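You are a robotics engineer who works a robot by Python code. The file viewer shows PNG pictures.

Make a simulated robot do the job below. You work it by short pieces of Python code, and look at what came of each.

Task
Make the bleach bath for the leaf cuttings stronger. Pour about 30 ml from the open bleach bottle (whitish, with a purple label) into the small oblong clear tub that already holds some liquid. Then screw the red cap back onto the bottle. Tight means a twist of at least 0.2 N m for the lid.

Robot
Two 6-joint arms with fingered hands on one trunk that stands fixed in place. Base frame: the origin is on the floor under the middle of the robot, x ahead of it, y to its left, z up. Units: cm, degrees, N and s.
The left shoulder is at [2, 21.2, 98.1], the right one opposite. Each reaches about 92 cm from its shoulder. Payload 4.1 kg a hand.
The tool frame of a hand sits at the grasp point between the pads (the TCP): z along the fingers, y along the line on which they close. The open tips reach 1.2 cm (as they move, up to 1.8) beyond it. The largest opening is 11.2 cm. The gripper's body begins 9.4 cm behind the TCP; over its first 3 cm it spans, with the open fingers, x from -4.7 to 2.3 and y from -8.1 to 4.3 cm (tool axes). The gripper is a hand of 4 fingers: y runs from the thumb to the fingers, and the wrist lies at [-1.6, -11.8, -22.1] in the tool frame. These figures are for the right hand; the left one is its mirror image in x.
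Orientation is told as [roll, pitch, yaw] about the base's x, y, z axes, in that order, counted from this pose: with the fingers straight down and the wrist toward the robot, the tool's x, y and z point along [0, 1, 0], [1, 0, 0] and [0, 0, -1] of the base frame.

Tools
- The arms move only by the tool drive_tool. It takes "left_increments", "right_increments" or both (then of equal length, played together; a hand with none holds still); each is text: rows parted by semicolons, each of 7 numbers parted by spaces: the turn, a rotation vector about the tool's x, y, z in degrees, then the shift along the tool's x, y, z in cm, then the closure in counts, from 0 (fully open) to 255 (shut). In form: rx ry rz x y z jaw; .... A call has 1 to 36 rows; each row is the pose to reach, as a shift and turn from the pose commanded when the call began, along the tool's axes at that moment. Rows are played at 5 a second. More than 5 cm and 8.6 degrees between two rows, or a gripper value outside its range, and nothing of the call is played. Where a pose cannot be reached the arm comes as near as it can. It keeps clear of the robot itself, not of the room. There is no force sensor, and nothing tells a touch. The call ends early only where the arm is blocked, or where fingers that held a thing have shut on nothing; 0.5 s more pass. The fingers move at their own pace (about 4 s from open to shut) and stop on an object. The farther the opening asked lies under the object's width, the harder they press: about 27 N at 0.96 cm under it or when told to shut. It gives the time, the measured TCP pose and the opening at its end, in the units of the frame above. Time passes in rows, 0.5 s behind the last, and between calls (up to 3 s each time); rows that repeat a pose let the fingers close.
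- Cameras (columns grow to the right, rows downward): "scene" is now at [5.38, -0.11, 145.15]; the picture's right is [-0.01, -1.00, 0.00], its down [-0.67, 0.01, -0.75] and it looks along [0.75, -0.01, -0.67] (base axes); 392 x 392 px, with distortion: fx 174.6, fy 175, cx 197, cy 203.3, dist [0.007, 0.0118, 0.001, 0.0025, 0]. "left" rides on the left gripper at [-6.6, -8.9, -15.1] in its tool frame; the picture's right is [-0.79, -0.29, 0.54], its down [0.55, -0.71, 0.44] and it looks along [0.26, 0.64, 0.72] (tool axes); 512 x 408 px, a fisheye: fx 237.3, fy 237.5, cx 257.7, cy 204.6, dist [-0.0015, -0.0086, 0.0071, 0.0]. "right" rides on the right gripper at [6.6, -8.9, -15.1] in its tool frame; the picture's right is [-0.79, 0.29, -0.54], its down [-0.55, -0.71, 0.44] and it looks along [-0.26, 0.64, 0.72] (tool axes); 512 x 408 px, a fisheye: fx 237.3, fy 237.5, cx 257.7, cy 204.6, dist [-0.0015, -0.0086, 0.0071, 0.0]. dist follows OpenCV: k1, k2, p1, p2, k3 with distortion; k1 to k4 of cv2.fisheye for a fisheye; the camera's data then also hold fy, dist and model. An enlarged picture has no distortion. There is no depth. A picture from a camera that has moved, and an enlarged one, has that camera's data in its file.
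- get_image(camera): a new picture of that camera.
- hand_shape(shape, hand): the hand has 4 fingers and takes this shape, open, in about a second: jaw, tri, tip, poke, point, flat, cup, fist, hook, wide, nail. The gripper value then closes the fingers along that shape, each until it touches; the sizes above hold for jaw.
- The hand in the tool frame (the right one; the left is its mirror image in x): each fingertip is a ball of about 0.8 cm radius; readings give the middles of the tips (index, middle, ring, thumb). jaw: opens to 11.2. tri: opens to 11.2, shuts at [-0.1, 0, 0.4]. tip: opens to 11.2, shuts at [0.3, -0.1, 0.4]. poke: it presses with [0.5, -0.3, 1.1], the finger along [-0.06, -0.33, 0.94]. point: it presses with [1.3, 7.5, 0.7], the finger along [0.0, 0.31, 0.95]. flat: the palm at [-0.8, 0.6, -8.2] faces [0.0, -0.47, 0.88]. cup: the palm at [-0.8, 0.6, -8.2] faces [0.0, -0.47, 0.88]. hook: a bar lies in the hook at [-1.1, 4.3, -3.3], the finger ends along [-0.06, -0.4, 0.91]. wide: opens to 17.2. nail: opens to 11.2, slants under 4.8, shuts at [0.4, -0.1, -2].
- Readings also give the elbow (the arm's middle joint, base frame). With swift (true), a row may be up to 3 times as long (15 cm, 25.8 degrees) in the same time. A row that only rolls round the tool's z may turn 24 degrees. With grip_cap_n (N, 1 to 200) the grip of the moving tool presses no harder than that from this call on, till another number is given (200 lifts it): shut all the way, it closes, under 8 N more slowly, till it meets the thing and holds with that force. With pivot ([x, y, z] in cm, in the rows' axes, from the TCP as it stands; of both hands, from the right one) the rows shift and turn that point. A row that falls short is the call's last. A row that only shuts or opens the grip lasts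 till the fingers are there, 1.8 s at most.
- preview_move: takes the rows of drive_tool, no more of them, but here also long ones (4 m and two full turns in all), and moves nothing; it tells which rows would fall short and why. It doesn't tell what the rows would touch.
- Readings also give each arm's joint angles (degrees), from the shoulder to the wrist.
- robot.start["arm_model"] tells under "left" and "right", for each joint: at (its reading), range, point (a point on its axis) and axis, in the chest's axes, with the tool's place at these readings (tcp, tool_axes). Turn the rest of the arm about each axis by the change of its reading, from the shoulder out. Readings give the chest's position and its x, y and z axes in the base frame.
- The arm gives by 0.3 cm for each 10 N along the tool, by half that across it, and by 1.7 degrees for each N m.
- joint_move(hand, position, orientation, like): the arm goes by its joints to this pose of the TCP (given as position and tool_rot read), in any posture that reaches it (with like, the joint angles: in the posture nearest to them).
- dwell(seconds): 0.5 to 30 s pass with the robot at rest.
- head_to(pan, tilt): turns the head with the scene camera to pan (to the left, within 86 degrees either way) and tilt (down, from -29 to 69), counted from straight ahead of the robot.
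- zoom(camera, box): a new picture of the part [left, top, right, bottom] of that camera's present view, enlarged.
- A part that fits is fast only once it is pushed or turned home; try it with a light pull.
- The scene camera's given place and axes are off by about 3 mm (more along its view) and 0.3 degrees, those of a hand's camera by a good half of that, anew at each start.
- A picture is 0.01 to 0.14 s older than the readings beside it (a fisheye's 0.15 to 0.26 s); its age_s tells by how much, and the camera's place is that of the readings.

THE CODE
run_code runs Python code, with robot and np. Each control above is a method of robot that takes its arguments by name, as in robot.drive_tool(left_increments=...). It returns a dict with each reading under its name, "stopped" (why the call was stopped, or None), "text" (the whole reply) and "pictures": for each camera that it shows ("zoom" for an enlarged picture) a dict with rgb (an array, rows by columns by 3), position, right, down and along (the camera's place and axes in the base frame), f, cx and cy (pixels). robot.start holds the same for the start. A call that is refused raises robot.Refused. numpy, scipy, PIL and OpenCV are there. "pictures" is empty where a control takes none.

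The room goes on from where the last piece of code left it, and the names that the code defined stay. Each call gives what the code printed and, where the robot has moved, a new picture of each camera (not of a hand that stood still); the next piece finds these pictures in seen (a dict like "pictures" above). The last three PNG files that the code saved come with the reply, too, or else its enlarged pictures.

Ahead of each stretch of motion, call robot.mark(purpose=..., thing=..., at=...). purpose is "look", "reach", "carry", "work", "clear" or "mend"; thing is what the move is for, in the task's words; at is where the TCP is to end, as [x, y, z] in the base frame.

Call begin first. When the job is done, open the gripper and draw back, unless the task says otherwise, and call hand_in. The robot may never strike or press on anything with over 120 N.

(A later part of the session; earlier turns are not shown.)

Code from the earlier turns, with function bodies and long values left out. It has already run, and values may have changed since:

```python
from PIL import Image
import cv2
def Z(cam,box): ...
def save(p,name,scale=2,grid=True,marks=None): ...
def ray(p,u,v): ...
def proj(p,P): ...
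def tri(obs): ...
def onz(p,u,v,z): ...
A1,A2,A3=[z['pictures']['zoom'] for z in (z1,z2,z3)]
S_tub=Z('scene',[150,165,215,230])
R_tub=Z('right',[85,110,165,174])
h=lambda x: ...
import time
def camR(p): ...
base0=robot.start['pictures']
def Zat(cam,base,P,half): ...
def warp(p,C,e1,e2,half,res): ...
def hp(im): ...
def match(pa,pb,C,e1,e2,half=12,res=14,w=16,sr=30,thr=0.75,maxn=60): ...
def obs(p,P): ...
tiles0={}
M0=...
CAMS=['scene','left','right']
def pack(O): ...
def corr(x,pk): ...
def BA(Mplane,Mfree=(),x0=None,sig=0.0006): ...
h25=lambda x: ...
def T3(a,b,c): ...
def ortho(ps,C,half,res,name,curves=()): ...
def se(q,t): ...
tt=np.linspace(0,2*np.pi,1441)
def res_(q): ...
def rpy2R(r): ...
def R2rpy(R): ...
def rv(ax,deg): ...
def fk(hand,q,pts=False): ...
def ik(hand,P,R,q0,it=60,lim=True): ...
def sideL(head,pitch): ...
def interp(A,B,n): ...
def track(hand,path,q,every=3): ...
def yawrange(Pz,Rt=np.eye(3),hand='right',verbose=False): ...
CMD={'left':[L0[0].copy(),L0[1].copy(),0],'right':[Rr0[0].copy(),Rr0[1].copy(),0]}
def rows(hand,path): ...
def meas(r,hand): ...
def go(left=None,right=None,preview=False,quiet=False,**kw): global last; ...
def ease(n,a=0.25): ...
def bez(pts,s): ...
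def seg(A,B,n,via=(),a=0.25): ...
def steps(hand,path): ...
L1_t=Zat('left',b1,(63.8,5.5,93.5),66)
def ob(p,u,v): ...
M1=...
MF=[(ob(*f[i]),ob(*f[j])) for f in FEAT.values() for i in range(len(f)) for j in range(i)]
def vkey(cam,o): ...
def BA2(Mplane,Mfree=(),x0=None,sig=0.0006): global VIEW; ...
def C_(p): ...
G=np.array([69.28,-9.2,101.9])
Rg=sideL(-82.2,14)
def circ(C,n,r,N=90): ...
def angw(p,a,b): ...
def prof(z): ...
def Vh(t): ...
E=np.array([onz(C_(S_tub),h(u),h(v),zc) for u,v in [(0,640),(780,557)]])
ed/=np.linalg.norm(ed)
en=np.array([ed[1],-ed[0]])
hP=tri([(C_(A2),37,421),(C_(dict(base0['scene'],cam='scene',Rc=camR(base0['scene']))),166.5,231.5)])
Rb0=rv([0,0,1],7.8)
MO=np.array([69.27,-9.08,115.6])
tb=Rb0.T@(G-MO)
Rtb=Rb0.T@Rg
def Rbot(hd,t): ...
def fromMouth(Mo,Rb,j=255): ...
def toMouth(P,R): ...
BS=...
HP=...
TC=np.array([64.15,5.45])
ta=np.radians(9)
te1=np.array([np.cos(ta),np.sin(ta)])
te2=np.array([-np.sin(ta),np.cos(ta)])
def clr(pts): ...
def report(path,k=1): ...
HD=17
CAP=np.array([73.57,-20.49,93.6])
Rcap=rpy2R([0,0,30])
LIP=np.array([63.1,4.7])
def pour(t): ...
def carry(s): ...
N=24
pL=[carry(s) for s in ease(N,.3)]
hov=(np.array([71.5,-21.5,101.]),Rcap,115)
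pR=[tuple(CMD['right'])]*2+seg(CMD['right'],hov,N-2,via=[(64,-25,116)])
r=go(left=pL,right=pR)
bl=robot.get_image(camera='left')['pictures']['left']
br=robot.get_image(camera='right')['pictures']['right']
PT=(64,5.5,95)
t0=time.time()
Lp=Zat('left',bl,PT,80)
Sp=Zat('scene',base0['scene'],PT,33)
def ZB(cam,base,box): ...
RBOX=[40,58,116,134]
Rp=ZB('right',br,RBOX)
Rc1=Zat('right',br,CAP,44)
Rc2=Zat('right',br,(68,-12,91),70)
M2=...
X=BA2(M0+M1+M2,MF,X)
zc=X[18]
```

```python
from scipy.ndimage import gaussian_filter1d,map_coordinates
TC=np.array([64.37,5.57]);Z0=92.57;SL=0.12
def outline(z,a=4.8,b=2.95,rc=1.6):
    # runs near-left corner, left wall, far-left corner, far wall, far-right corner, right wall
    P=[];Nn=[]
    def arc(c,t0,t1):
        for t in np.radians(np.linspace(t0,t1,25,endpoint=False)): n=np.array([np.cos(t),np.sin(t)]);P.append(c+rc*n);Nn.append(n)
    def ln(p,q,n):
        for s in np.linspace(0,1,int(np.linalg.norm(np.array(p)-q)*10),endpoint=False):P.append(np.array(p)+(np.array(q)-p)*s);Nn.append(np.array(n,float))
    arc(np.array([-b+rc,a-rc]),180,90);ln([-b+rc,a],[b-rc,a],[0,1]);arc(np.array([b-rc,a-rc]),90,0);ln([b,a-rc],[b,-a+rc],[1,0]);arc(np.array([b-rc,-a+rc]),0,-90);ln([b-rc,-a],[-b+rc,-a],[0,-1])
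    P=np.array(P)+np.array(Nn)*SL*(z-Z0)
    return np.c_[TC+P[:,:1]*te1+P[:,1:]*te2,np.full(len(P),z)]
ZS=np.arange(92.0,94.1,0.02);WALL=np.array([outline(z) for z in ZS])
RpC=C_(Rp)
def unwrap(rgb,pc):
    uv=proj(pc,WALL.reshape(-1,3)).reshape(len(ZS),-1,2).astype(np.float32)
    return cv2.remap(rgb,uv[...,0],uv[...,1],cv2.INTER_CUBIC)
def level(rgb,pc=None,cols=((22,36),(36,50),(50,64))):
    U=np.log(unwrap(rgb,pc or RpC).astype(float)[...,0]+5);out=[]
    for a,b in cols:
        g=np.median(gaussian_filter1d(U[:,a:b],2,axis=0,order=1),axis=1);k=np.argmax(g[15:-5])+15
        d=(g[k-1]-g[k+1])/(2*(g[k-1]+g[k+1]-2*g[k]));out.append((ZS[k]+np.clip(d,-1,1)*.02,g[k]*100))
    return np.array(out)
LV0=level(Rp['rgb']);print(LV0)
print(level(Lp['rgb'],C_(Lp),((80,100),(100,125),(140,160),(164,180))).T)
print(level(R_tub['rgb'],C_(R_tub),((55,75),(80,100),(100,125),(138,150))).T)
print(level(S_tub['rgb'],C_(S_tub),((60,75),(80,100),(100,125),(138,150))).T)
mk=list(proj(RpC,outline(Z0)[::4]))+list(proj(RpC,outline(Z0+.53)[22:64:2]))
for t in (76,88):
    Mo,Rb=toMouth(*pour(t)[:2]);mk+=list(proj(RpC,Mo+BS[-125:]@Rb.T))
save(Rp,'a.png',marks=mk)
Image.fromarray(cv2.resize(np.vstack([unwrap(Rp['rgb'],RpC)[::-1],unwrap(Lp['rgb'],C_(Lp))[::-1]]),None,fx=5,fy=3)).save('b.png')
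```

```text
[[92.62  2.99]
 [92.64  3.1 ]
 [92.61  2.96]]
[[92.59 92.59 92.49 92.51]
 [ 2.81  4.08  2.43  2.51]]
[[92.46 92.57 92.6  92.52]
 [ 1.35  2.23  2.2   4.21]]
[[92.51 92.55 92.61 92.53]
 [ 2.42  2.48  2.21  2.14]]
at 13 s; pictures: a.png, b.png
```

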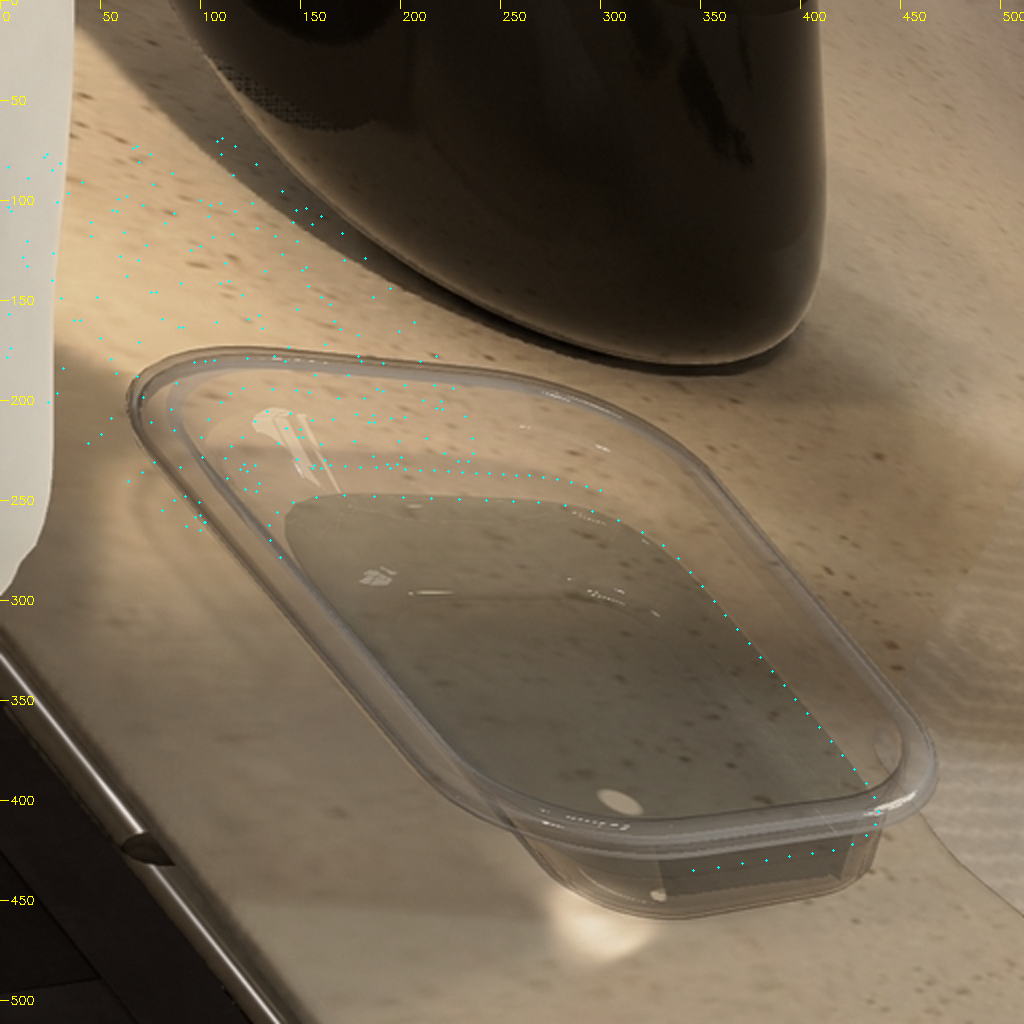

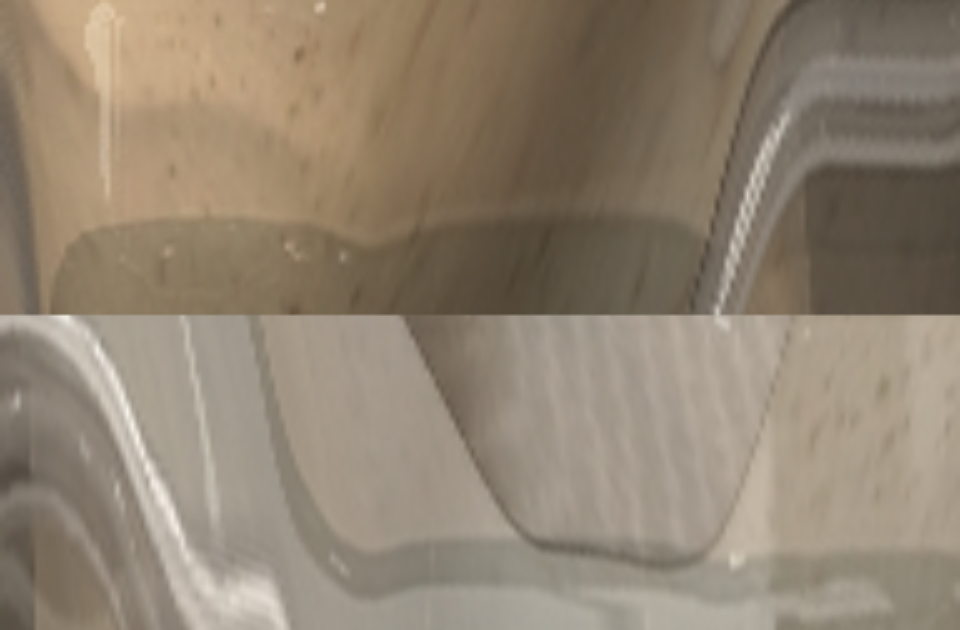

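```python
COLS=((44,51),(51,58),(58,65));LV0=level(Rp['rgb'],cols=COLS)[:,0];AREA=56.5
TH=50.;FR=[(13.4,TH,Rp['rgb'],0.)]
hdv=np.array([np.cos(np.radians(HD)),np.sin(np.radians(HD)),0])
def stream(rgb,ref):
    s=np.arange(-1.5,3.2,.04);pts=np.array([[np.r_[LIP,z]+k*hdv for k in s] for z in np.arange(94.6,95.6,.05)])
    uv=proj(RpC,pts.reshape(-1,3)).reshape(pts.shape[0],-1,2).astype(np.float32)
    f=lambda im:np.log(cv2.remap(im,uv[...,0],uv[...,1],cv2.INTER_LINEAR).astype(float).mean(2)+5).mean(0)
    d=f(rgb)-f(ref);return 100*abs(gaussian_filter1d(d,1.5)-gaussian_filter1d(d,12)).max()
def look():
    z=robot.zoom(camera='right',box=RBOX);rgb=z['pictures']['zoom']['rgb'];lv=level(rgb,cols=COLS);v=(lv[:,0]-LV0)*AREA
    sv=stream(rgb,Rp['rgb']);FR.append((last['time_s'],TH,rgb,np.median(v)))
    print('t',last['time_s'],z.get('time_s'),'tilt %.2f'%TH,'ml',v.round(1),'edge',lv[:,1].round(1),'stream %.1f'%sv,'w',last['left_grip_width']);return np.median(v),sv
def tilt(t,n=1):
    global TH
    go(left=[pour(TH+(t-TH)*(i+1)/n) for i in range(n)],quiet=True);TH=t
def strip(fr,name): Image.fromarray(np.hstack([cv2.resize(f[2][90:420,100:400],None,fx=1.7,fy=1.7,interpolation=cv2.INTER_CUBIC) for f in fr])).save(name)
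robot.mark(purpose='work',thing='pour bleach into the tub',at=pour(82)[0].tolist())
for t,n in [(57,3),(62,2),(66,2),(69,2),(71.5,1),(73.2,1),(74.5,1),(75.5,1),(76.4,1)]:
    tilt(t,n);v,sv=look()
    if v>1.5 or sv>4 or last['stopped']:
        if v>14: tilt(TH-4,1);look()
        break
strip(FR[-3:],'a.png')
```

```text
t 14.4 None tilt 57.00 ml [-0.4 -0.4  0.2] edge [3.  3.1 3. ] stream 1.5 w 5.7
t 15.2 None tilt 62.00 ml [-0.1 -0.3  0.3] edge [3.1 3.  2.9] stream 0.9 w 5.7
t 16.0 None tilt 66.00 ml [-0.2  0.2  0.4] edge [3.1 3.1 3. ] stream 1.4 w 5.66
t 16.8 None tilt 69.00 ml [-0.5 -0.3  0.3] edge [3.  3.1 3. ] stream 1.9 w 5.66
t 17.4 None tilt 71.50 ml [-0.3 -0.3  0.4] edge [3.1 3.1 2.8] stream 1.9 w 5.66
t 17.9 None tilt 73.20 ml [-0.5 -0.4  0.3] edge [3.2 3.1 3. ] stream 1.7 w 5.66
t 18.4 None tilt 74.50 ml [-0.4 -0.1  0.9] edge [3.1 3.1 2.9] stream 1.8 w 5.66
t 18.9 None tilt 75.50 ml [-0.3  0.1 -0.5] edge [3.  3.  2.9] stream 1.9 w 5.66
t 19.5 None tilt 76.40 ml [-0.4 -0.4  0.2] edge [3.1 3.2 2.9] stream 1.8 w 5.66
at 19 s; pictures: scene, left, a.png
```

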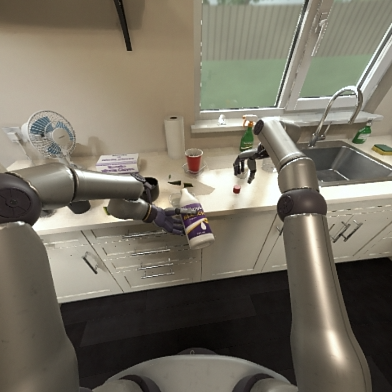

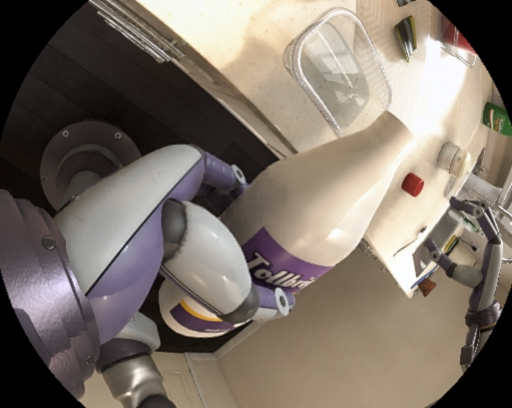

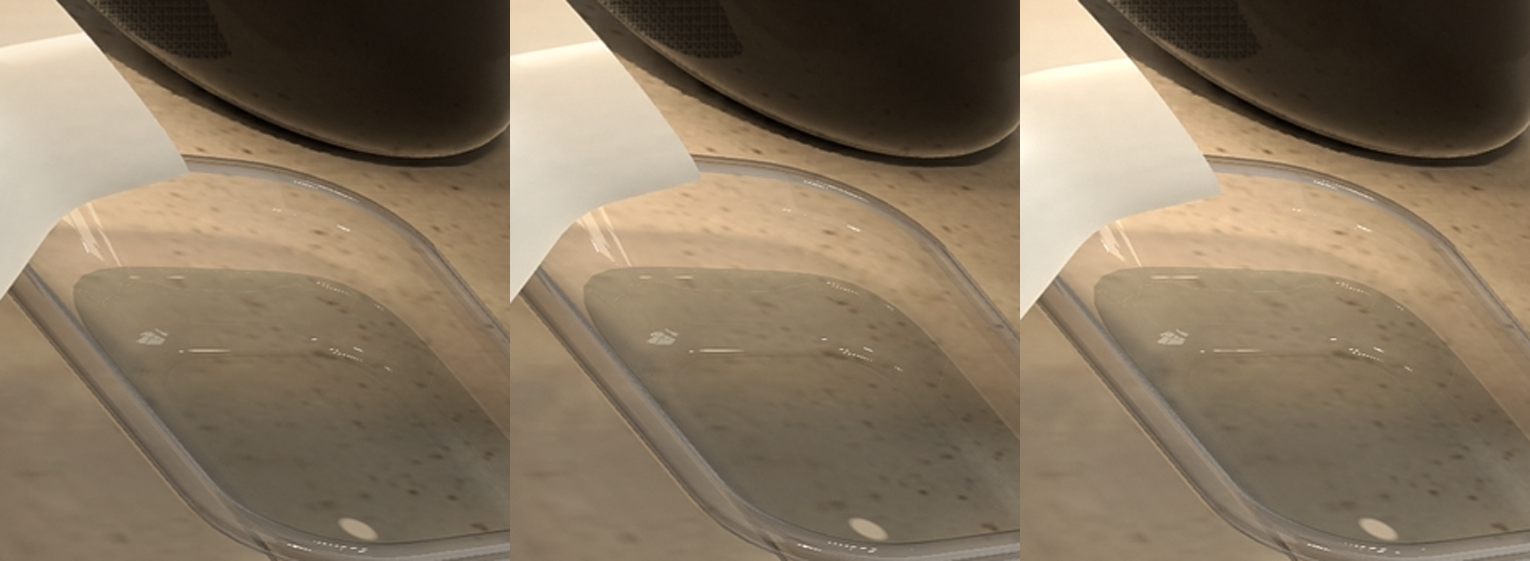

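```python
robot.mark(purpose='work',thing='pour bleach into the tub',at=pour(85)[0].tolist())
flow=False;vp=0;tp=last['time_s'];rate=0;nflow=0;why=''
for k in range(45):
    if not flow: tilt(TH+0.6)
    elif rate<2.5: tilt(TH+0.3)
    elif rate<6: tilt(TH+0.1)
    elif rate<10: tilt(TH+0.02)
    else: tilt(TH-0.2)
    v,sv=look();rate=(v-vp)/(last['time_s']-tp);vp=v;tp=last['time_s']
    if v>1.3 or sv>5: flow=True
    nflow+=flow
    if v+0.65*max(rate,0)+0.25*max(rate,0)>=30: why='amount';break
    if (nflow>=6 and v<1.3) or TH>93 or last['stopped'] or v<-3: why='check';break
print(why,rate)
THP=TH
if flow:
    tilt(TH-7,2);look()
strip([FR[-6],FR[-3],FR[-2],FR[-1]],'a.png')
```

```text
t 19.9 None tilt 77.00 ml [-0.3 -0.   0.1] edge [3.  3.1 2.8] stream 2.8 w 5.66
t 20.4 None tilt 77.60 ml [-0.4 -0.5  0.3] edge [3.  3.1 3. ] stream 3.4 w 5.66
t 20.9 None tilt 78.20 ml [-0.3 -0.2  0.2] edge [3.1 3.1 2.8] stream 4.7 w 5.66
t 21.4 None tilt 78.80 ml [-0.3 -0.1  0.2] edge [2.9 3.  3. ] stream 4.8 w 5.66
t 22.0 None tilt 79.40 ml [-0.4 -0.5  0.2] edge [3.1 3.2 2.9] stream 5.2 w 5.67
t 22.5 None tilt 79.70 ml [-0.2 -0.3  0.2] edge [3.1 3.1 2.8] stream 5.3 w 5.67
t 22.9 None tilt 80.00 ml [-0.3 -0.3 -0.1] edge [3.  3.2 2.7] stream 5.4 w 5.67
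t 23.4 None tilt 80.30 ml [-0.5 -0.3  0.2] edge [3.  3.1 3. ] stream 3.7 w 5.67
t 23.8 None tilt 80.60 ml [-0.4 -0.2  0.5] edge [3.1 3.1 2.7] stream 6.5 w 5.67
t 24.3 None tilt 80.90 ml [-0.4 -0.3 -0.2] edge [3.1 3.2 2.8] stream 4.4 w 5.67
check -0.1997114595909295
t 25.1 None tilt 73.90 ml [-0.7 -0.3  0.1] edge [3.  3.  3.1] stream 3.0 w 5.73
at 25 s; pictures: scene
```

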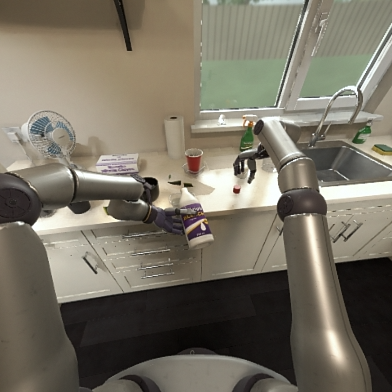

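```python
strip([FR[-9],FR[-5],FR[-3],FR[-2]],'f1.png')
bl=robot.get_image(camera='left')['pictures']['left'];Lq=Zat('left',bl,(63,5.5,95),85);save(Lq,'f2.png')
```

```text
at 25 s; pictures: f2.png
```

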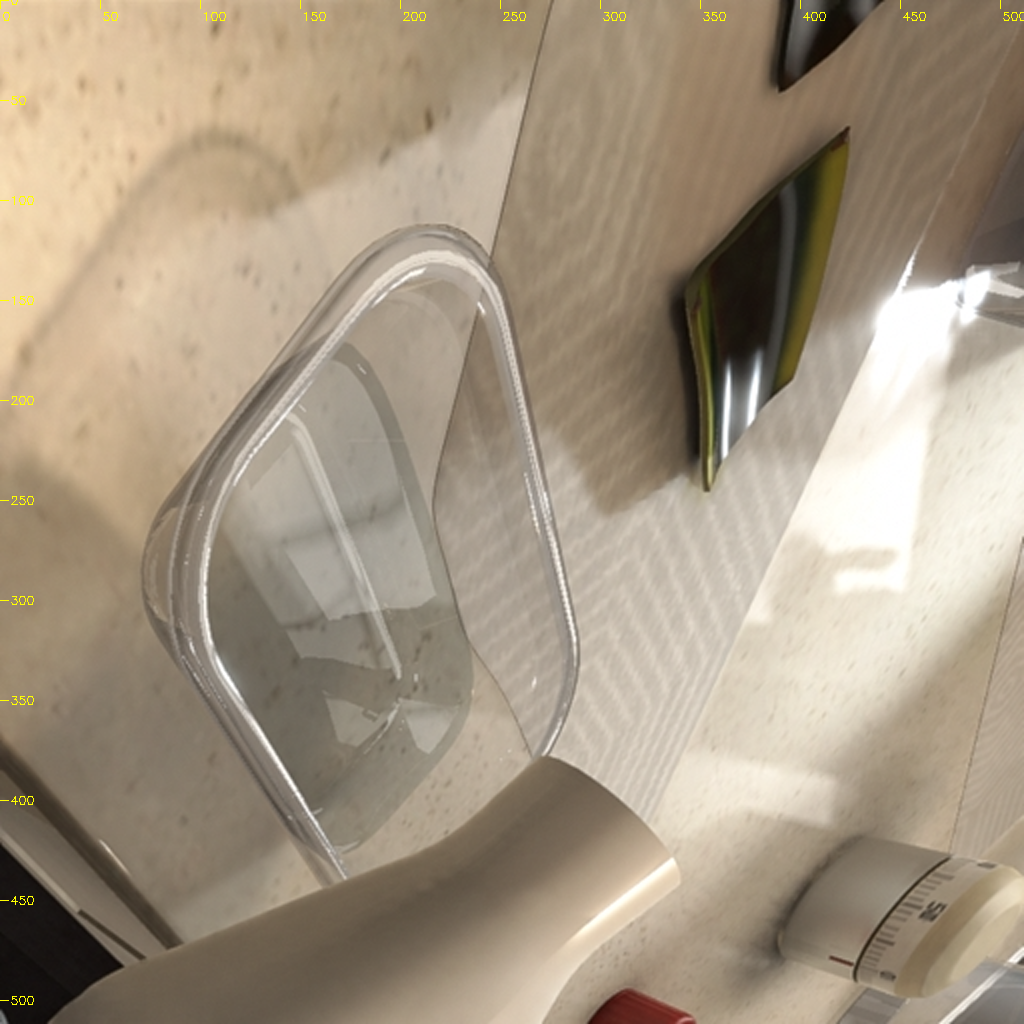

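View /workdir/runs/start0/f1.png

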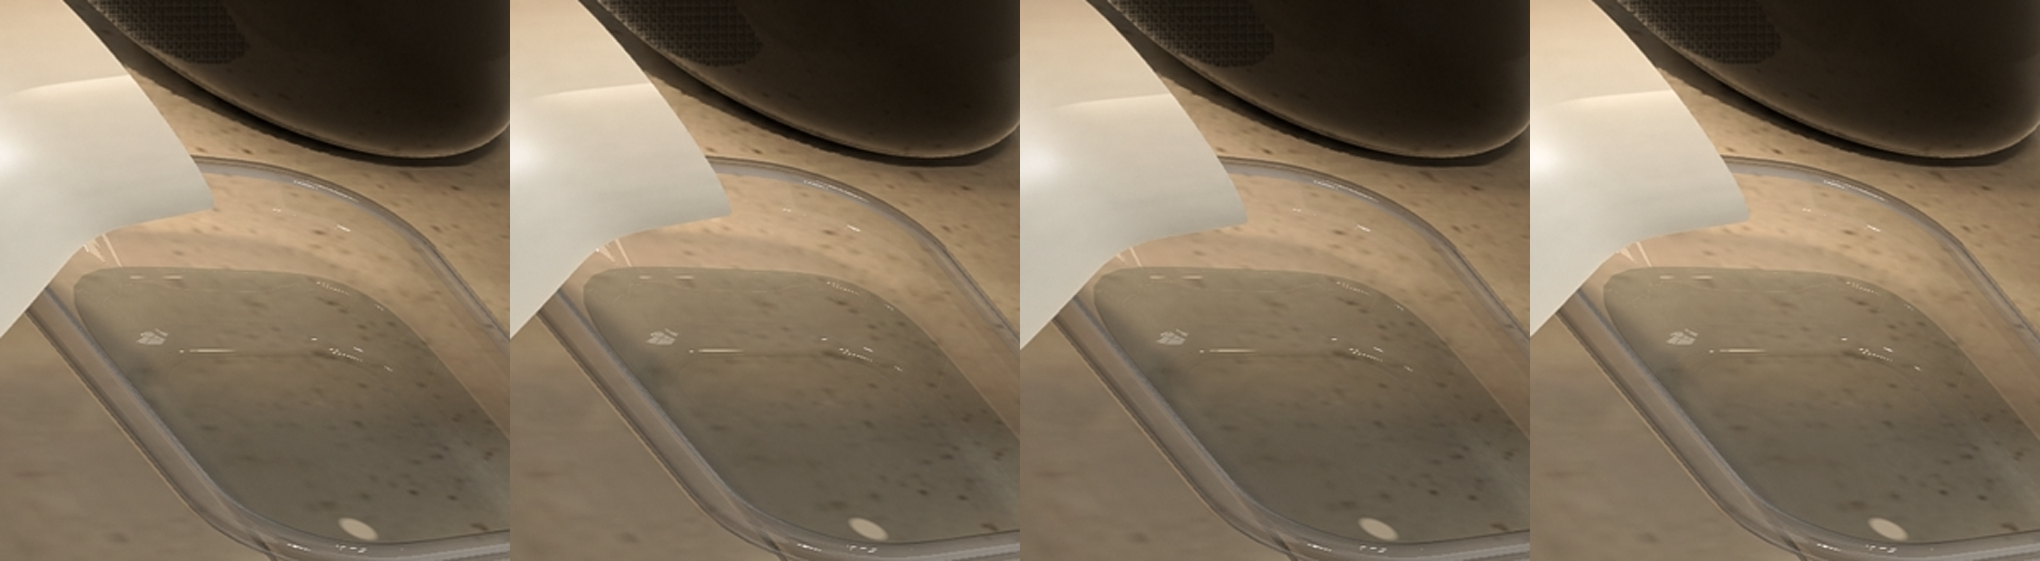

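```python
def stream(rgb,ref):
    s=np.arange(-1.5,3.2,.04);pts=np.array([[np.r_[LIP,z]+k*hdv for k in s] for z in np.arange(95.6,97.0,.05)])
    uv=proj(RpC,pts.reshape(-1,3)).reshape(pts.shape[0],-1,2).astype(np.float32)
    f=lambda im:np.log(cv2.remap(im,uv[...,0],uv[...,1],cv2.INTER_LINEAR).astype(float).mean(2)+5)
    d=np.median(f(rgb)-f(ref),axis=0);return 100*abs(gaussian_filter1d(d,1.5)-gaussian_filter1d(d,12))[22:95].max()
print([round(stream(f[2],Rp['rgb']),1) for f in FR])
robot.mark(purpose='work',thing='pour bleach into the tub',at=pour(85)[0].tolist())
go(left=[pour(t) for t in (76,78.5,80.3,81.2)],quiet=True);TH=81.2
vp,sv=look();flow=vp>1.2;tp=last['time_s'];rate=vp/.5;nst=0;why=''
for k in range(50):
    if not flow: tilt(TH+(0.6 if sv<4 else 0.35))
    elif rate<2.5: tilt(TH+0.3)
    elif rate<6: tilt(TH+0.1)
    elif rate<10: tilt(TH+0.02)
    else: tilt(TH-0.2)
    v,sv=look();rate=(v-vp)/(last['time_s']-tp);vp=v;tp=last['time_s']
    flow=v>1.2;nst=nst+1 if sv>6 else 0
    if v+0.8*max(rate,0)>=30: why='amount';break
    if (nst>=6 and v<1.2) or TH>95 or last['stopped'] or v<-3: why='check';break
print(why,rate)
THP=TH
tilt(TH-7,2);look()
strip([FR[-6],FR[-2],FR[-1]],'f3.png')
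```

```text
[np.float64(0.0), np.float64(0.5), np.float64(0.3), np.float64(0.4), np.float64(0.4), np.float64(0.5), np.float64(0.4), np.float64(0.4), np.float64(0.4), np.float64(0.5), np.float64(0.5), np.float64(0.5), np.float64(0.5), np.float64(0.4), np.float64(0.4), np.float64(0.4), np.float64(0.4), np.float64(0.4), np.float64(0.5), np.float64(0.5), np.float64(0.4)]
t 26.3 None tilt 81.20 ml [-1.  -0.6  0. ] edge [3.  3.1 3. ] stream 0.5 w 5.73
t 27.0 None tilt 81.80 ml [-0.3 -0.  -0.5] edge [3.  3.  2.9] stream 0.3 w 5.68
t 27.7 None tilt 82.40 ml [-0.5 -0.2 -0.4] edge [3.  3.2 2.8] stream 0.3 w 5.68
t 28.4 None tilt 83.00 ml [-0.5 -0.3  0.3] edge [3.  3.2 3. ] stream 0.5 w 5.68
t 29.1 None tilt 83.60 ml [-0.3  0.1  0.2] edge [3.1 2.9 3. ] stream 0.3 w 5.68
t 29.8 None tilt 84.20 ml [-0.6 -0.1 -0.5] edge [3.  3.1 2.8] stream 0.4 w 5.69
t 30.5 None tilt 84.80 ml [-0.5 -0.1  0. ] edge [3.  3.  2.9] stream 0.3 w 5.67
t 31.9 None tilt 85.40 ml [-0.5 -0.2  0.3] edge [3.1 3.  3.1] stream 0.5 w 5.65
t 32.8 None tilt 86.00 ml [-0.5 -0.1  0.2] edge [3.1 3.1 3. ] stream 0.4 w 5.65
t 34.1 None tilt 86.60 ml [-0.3 -0.1 -0.5] edge [3.  3.1 2.8] stream 0.3 w 5.65
t 35.2 None tilt 87.20 ml [-0.2 -0.1  0.1] edge [3.  3.2 2.8] stream 0.3 w 5.65
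t 36.5 None tilt 87.80 ml [-0.4 -0.   0.5] edge [3.  3.1 2.8] stream 0.4 w 5.65
t 37.5 None tilt 88.40 ml [-0.4 -0.1  0.2] edge [3.1 3.2 3.1] stream 0.4 w 5.65
t 38.6 None tilt 89.00 ml [-0.4 -0.2  0.2] edge [3.  3.2 3. ] stream 0.4 w 5.65
t 39.9 None tilt 89.60 ml [-0.6 -0.3  0.3] edge [3.  3.2 2.9] stream 0.5 w 5.65
t 40.9 None tilt 90.20 ml [-0.5 -0.4 -0.4] edge [3.1 3.2 2.7] stream 0.5 w 5.65
t 42.0 None tilt 90.80 ml [-0.4 -0.2 -0.5] edge [3.1 3.2 2.7] stream 0.5 w 5.65
t 43.0 None tilt 91.40 ml [-0.4 -0.1 -0.5] edge [3.  2.9 2.8] stream 0.6 w 5.65
t 44.0 None tilt 92.00 ml [62.7  0.1  0.3] edge [4.2 3.1 3.1] stream 0.7 w 5.65
t 45.1 None tilt 92.60 ml [-0.3 -0.1 -0.5] edge [3.  3.1 3. ] stream 0.6 w 5.65
t 46.4 None tilt 93.20 ml [-5.5 -3.3 -1.2] edge [9.7 9.3 8.1] stream 6.1 w 5.65
check -2.282433432397692
t 48.2 None tilt 86.20 ml [ 1.4 -1.5  0.2] edge [10.6  7.3  8.1] stream 2.6 w 5.65
at 49 s; pictures: scene, left, f3.png
```

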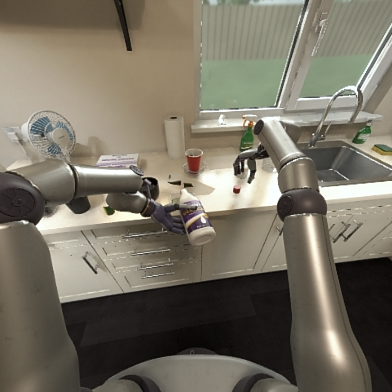

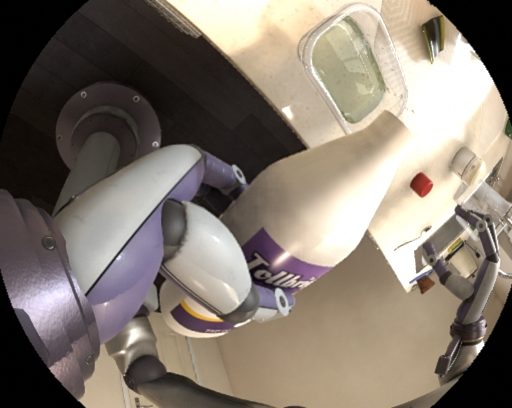

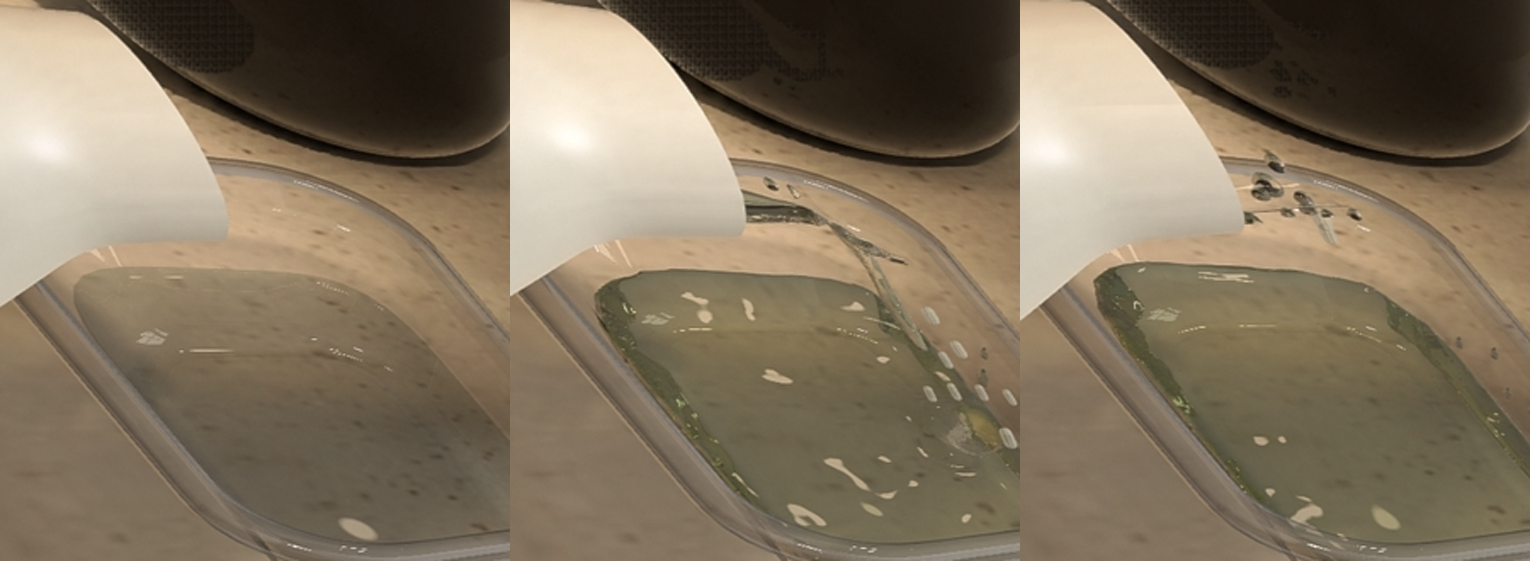

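```python
v,sv=look();Rq=dict(Rp,rgb=FR[-1][2]);save(Rq,'g1.png')
bl=seen['left'];Lq=Zat('left',bl,(63.8,5.5,94),72);save(Lq,'g2.png')
fr=dict(Rp,rgb=FR[-3][2])
save(fr,'g3.png',marks=proj(RpC,[np.r_[LIP,z]+k*hdv for k in range(0,6) for z in (97.7,96.7,95.7,94.7,93.7,92.7)]))
time.sleep(1)
```

```text
t 48.2 None tilt 86.20 ml [12.8 13.5 13.4] edge [2.9 2.7 2.8] stream 0.8 w 5.65
at 52 s; pictures: g1.png, g2.png, g3.png
```

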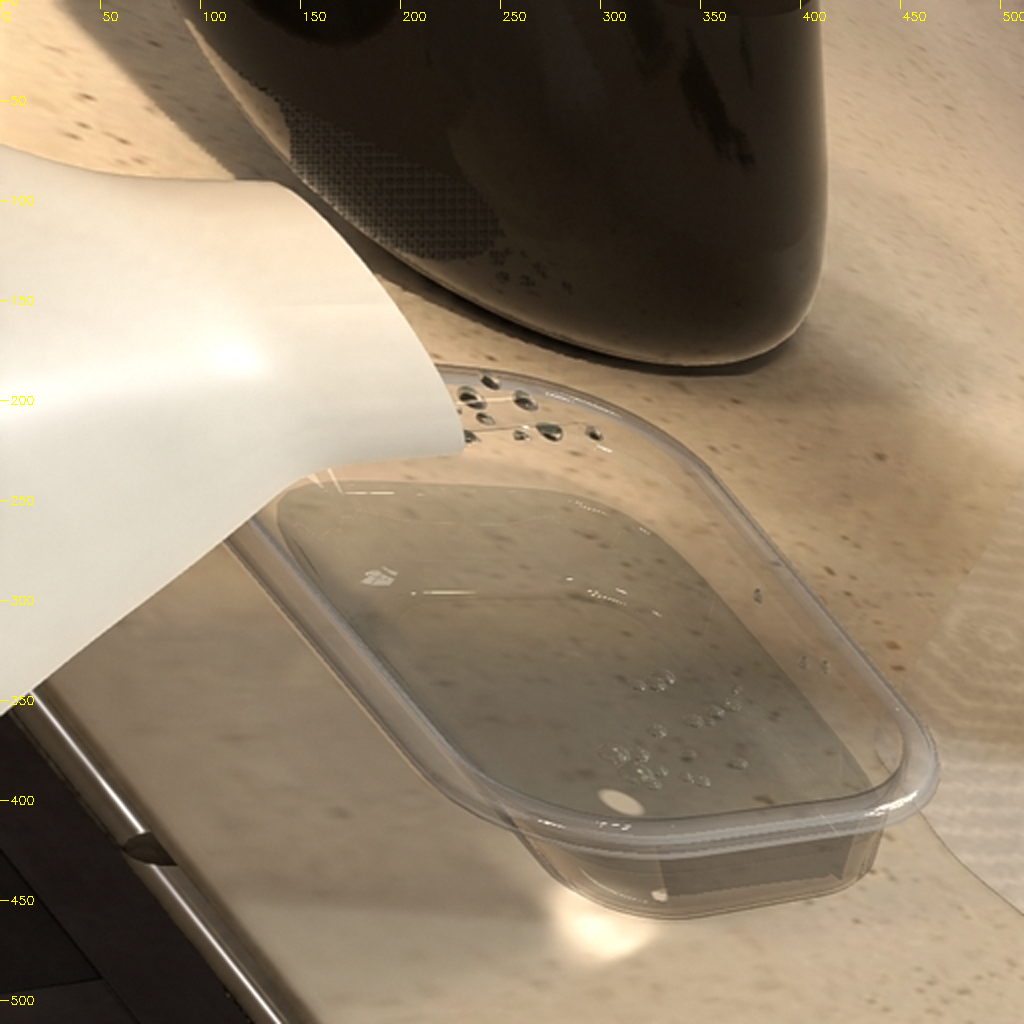

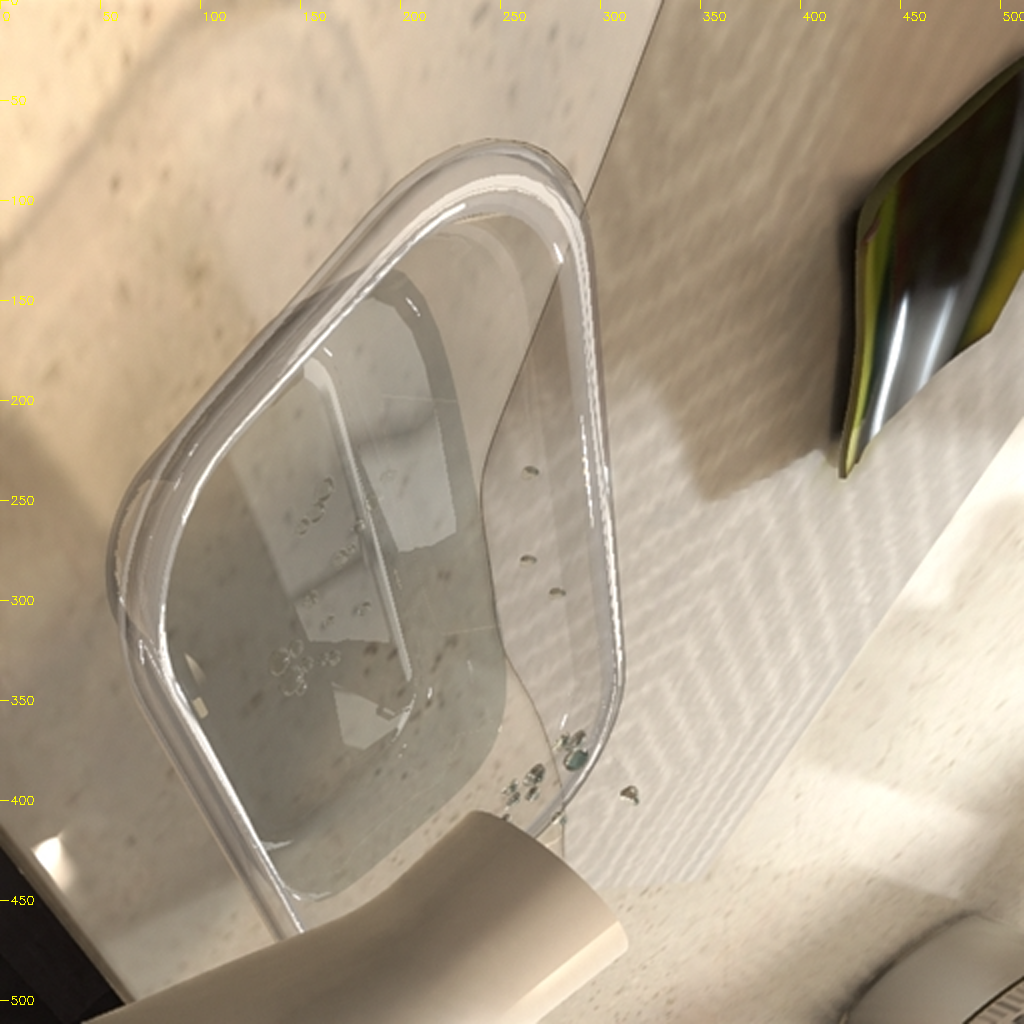

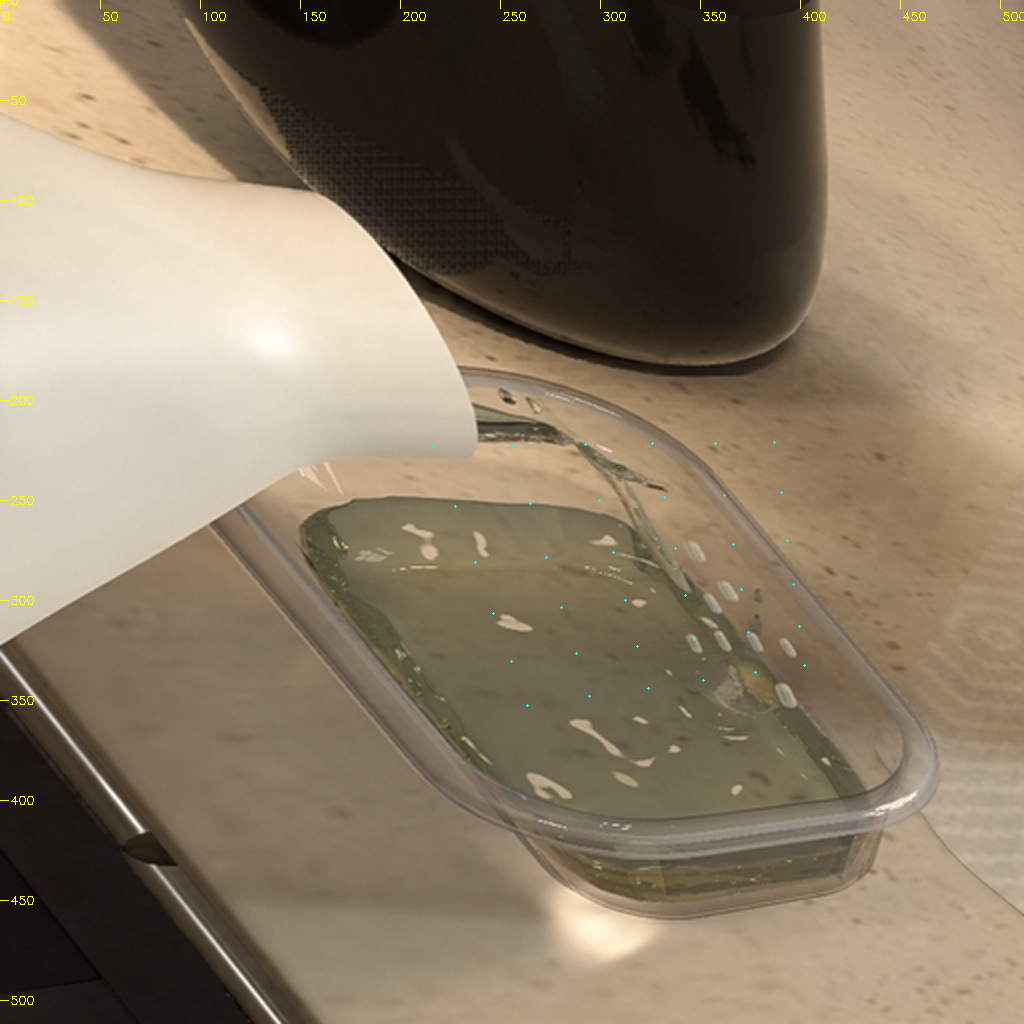

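```python
Mo,Rb=toMouth(*CMD['left'][:2])
for a,b in [((595,435),(630,795)),((550,432),(576,760)),((595,435),(578,740)),((490,382),(512,795)),((470,398),(534,777))]:
    P,e=tri([(RpC,h(a[0]),h(a[1])),(C_(Lq),h(b[0]),h(b[1]))]);print('drop in bottle frame',Rb.T@(P-Mo),e)
LIP0=LIP.copy();path=[]
for s_ in ease(9,.5):
    LIP=LIP0-1.3*hdv[:2]*s_;path.append(pour(TH+(92.9-TH)*s_))
robot.mark(purpose='work',thing='pour bleach into the tub',at=path[-1][0].tolist())
go(left=path,quiet=True);TH=92.9
n0=len(FR)
for k in range(6):
    v,sv=look();active=np.median(level(FR[-1][2],cols=COLS)[:,1])>5
    if active or sv>4 or v>17: break
    tilt(TH+0.55)
hold=0 if v>=13 else (1 if v>=10 else 2)
THP=TH
go(left=[pour(t) for t in [TH]*hold+[TH-3.5,TH-7]],quiet=True);TH-=7
print('hold',hold,last['time_s']);look()
strip(FR[-3:],'h1.png');time.sleep(1)
```

```text
drop in bottle frame [ 0.91 -0.85  1.81] [0.03, 0.03]
drop in bottle frame [ 1.48 -0.03  1.6 ] [0.04, 0.04]
drop in bottle frame [ 1.66 -0.03  2.02] [0.16, 0.16]
drop in bottle frame [1.2  0.52 0.94] [0.33, 0.33]
drop in bottle frame [1.32 0.55 0.94] [0.03, 0.03]
t 53.9 None tilt 92.90 ml [17.9 18.5 18.9] edge [10.5 10.5  9.3] stream 22.2 w 5.65
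hold 0 55.6
t 55.6 None tilt 85.90 ml [22.3 22.9 24.1] edge [11.4 10.5  9.7] stream 22.2 w 5.65
at 56 s; pictures: scene, left, h1.png
```

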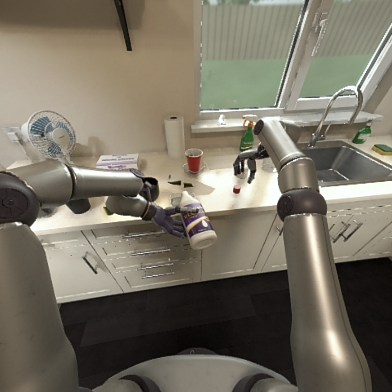

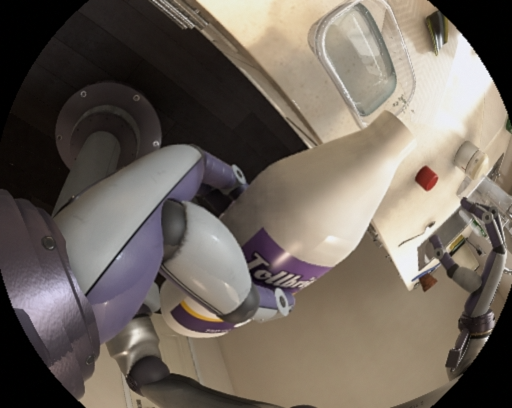

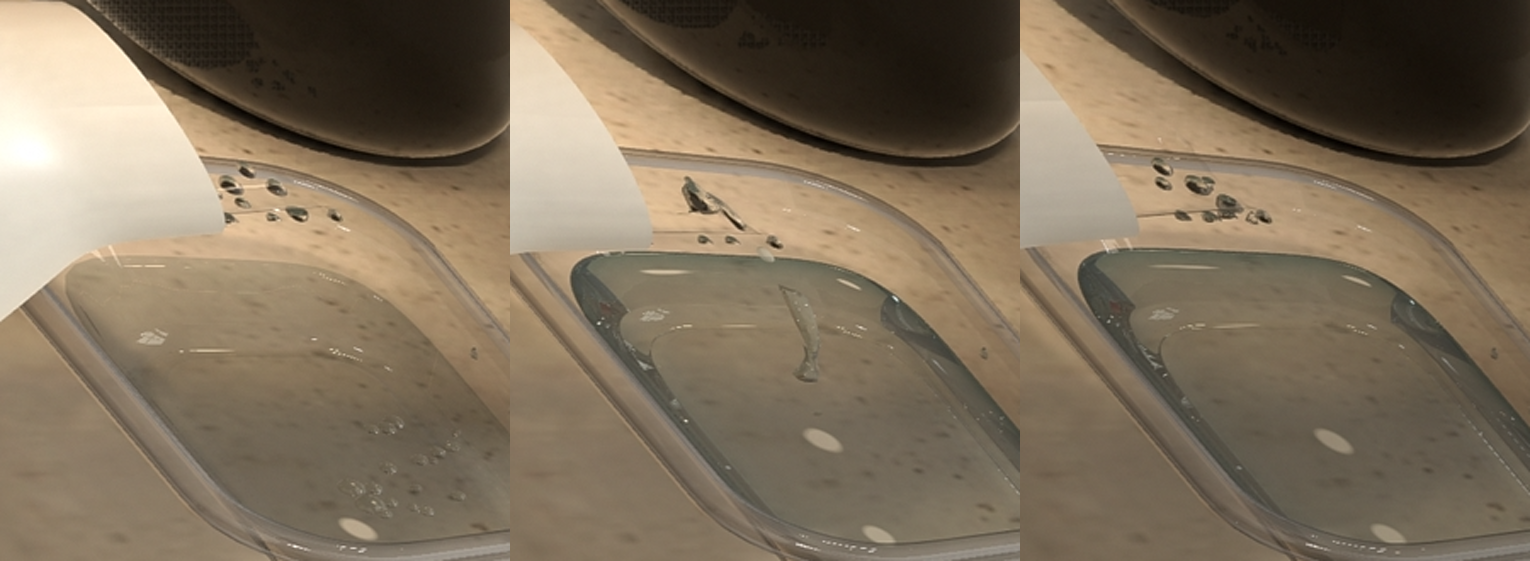

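```python
v,sv=look();Rq=dict(Rp,rgb=FR[-1][2]);save(Rq,'i1.png');time.sleep(1)
```

```text
t 55.6 None tilt 85.90 ml [65.8 19.7 20. ] edge [4.  2.5 2.7] stream 0.5 w 5.65
at 59 s; pictures: i1.png
```

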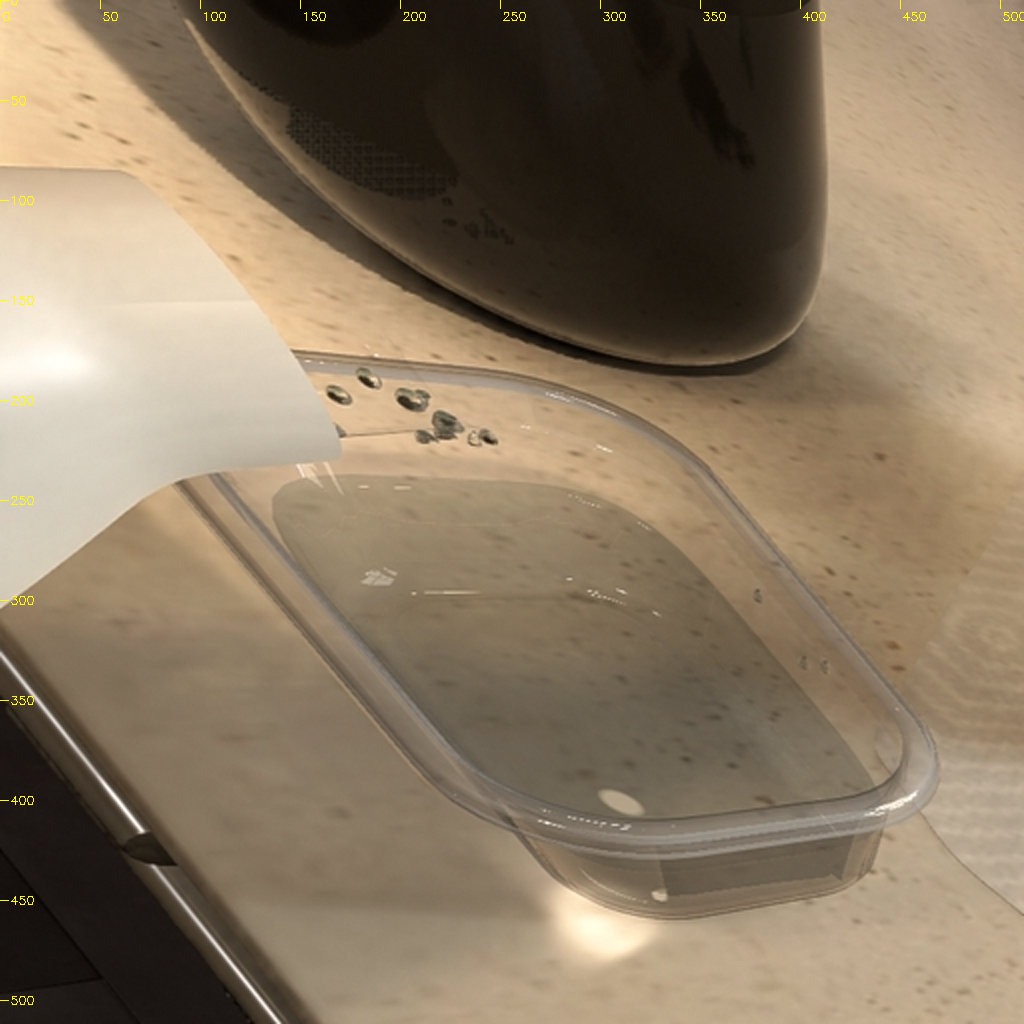

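```python
T1=93.4
path=[pour(TH+(T1-TH)*s_) for s_ in ease(9,.5)]+[pour(T1+0.01*i) for i in range(7)]+[pour(T1-3.5),pour(T1-7.5)]
robot.mark(purpose='work',thing='pour bleach into the tub',at=path[-1][0].tolist())
go(left=path);TH=T1-7.5
```

```text
t 63.1 left [48.69  0.17 98.24] err [-0.03 -0.01 -0.12] [ 0.32 -0.21  0.11] w 5.65 q [-10.8, 29.9, 0.0, 100.1, 43.0, 46.7, 71.5]
at 63 s; pictures: scene
```

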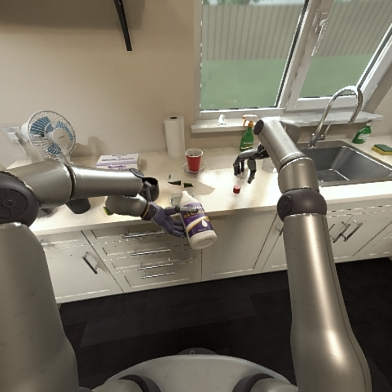

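```python
v,sv=look();Rq=dict(Rp,rgb=FR[-1][2]);save(Rq,'j1.png')
cc=((22,30),(30,38),(51,58),(58,65),(85,100),(100,125))
print(level(Rp['rgb'],cols=cc).T,level(Rq['rgb'],cols=cc).T)
Sq=ZB('scene',base0['scene'],[150,165,215,230]);save(Sq,'j2.png',2.5)
cc=((60,75),(78,90),(90,100),(130,140),(140,150))
print(level(S_tub['rgb'],C_(S_tub),cc).T,level(Sq['rgb'],C_(S_tub),cc).T)
time.sleep(1)
```

```text
t 63.1 None tilt 85.90 ml [33.4 34.  33.5] edge [3.3 4.  3.2] stream 0.9 w 5.65
[[92.61 92.63 92.61 92.6  92.61 92.65]
 [ 3.1   3.19  3.03  2.79  2.92  2.66]] [[93.21 93.23 93.21 93.19 93.22 93.26]
 [ 2.33  2.72  3.99  3.24  3.24  2.97]]
[[92.51 92.56 92.58 92.57 92.53]
 [ 2.42  2.72  2.3   2.24  2.17]] [[93.13 93.1  93.13 94.   92.59]
 [ 2.17  1.89  2.06  0.31  0.35]]
at 67 s; pictures: j1.png, j2.png
```

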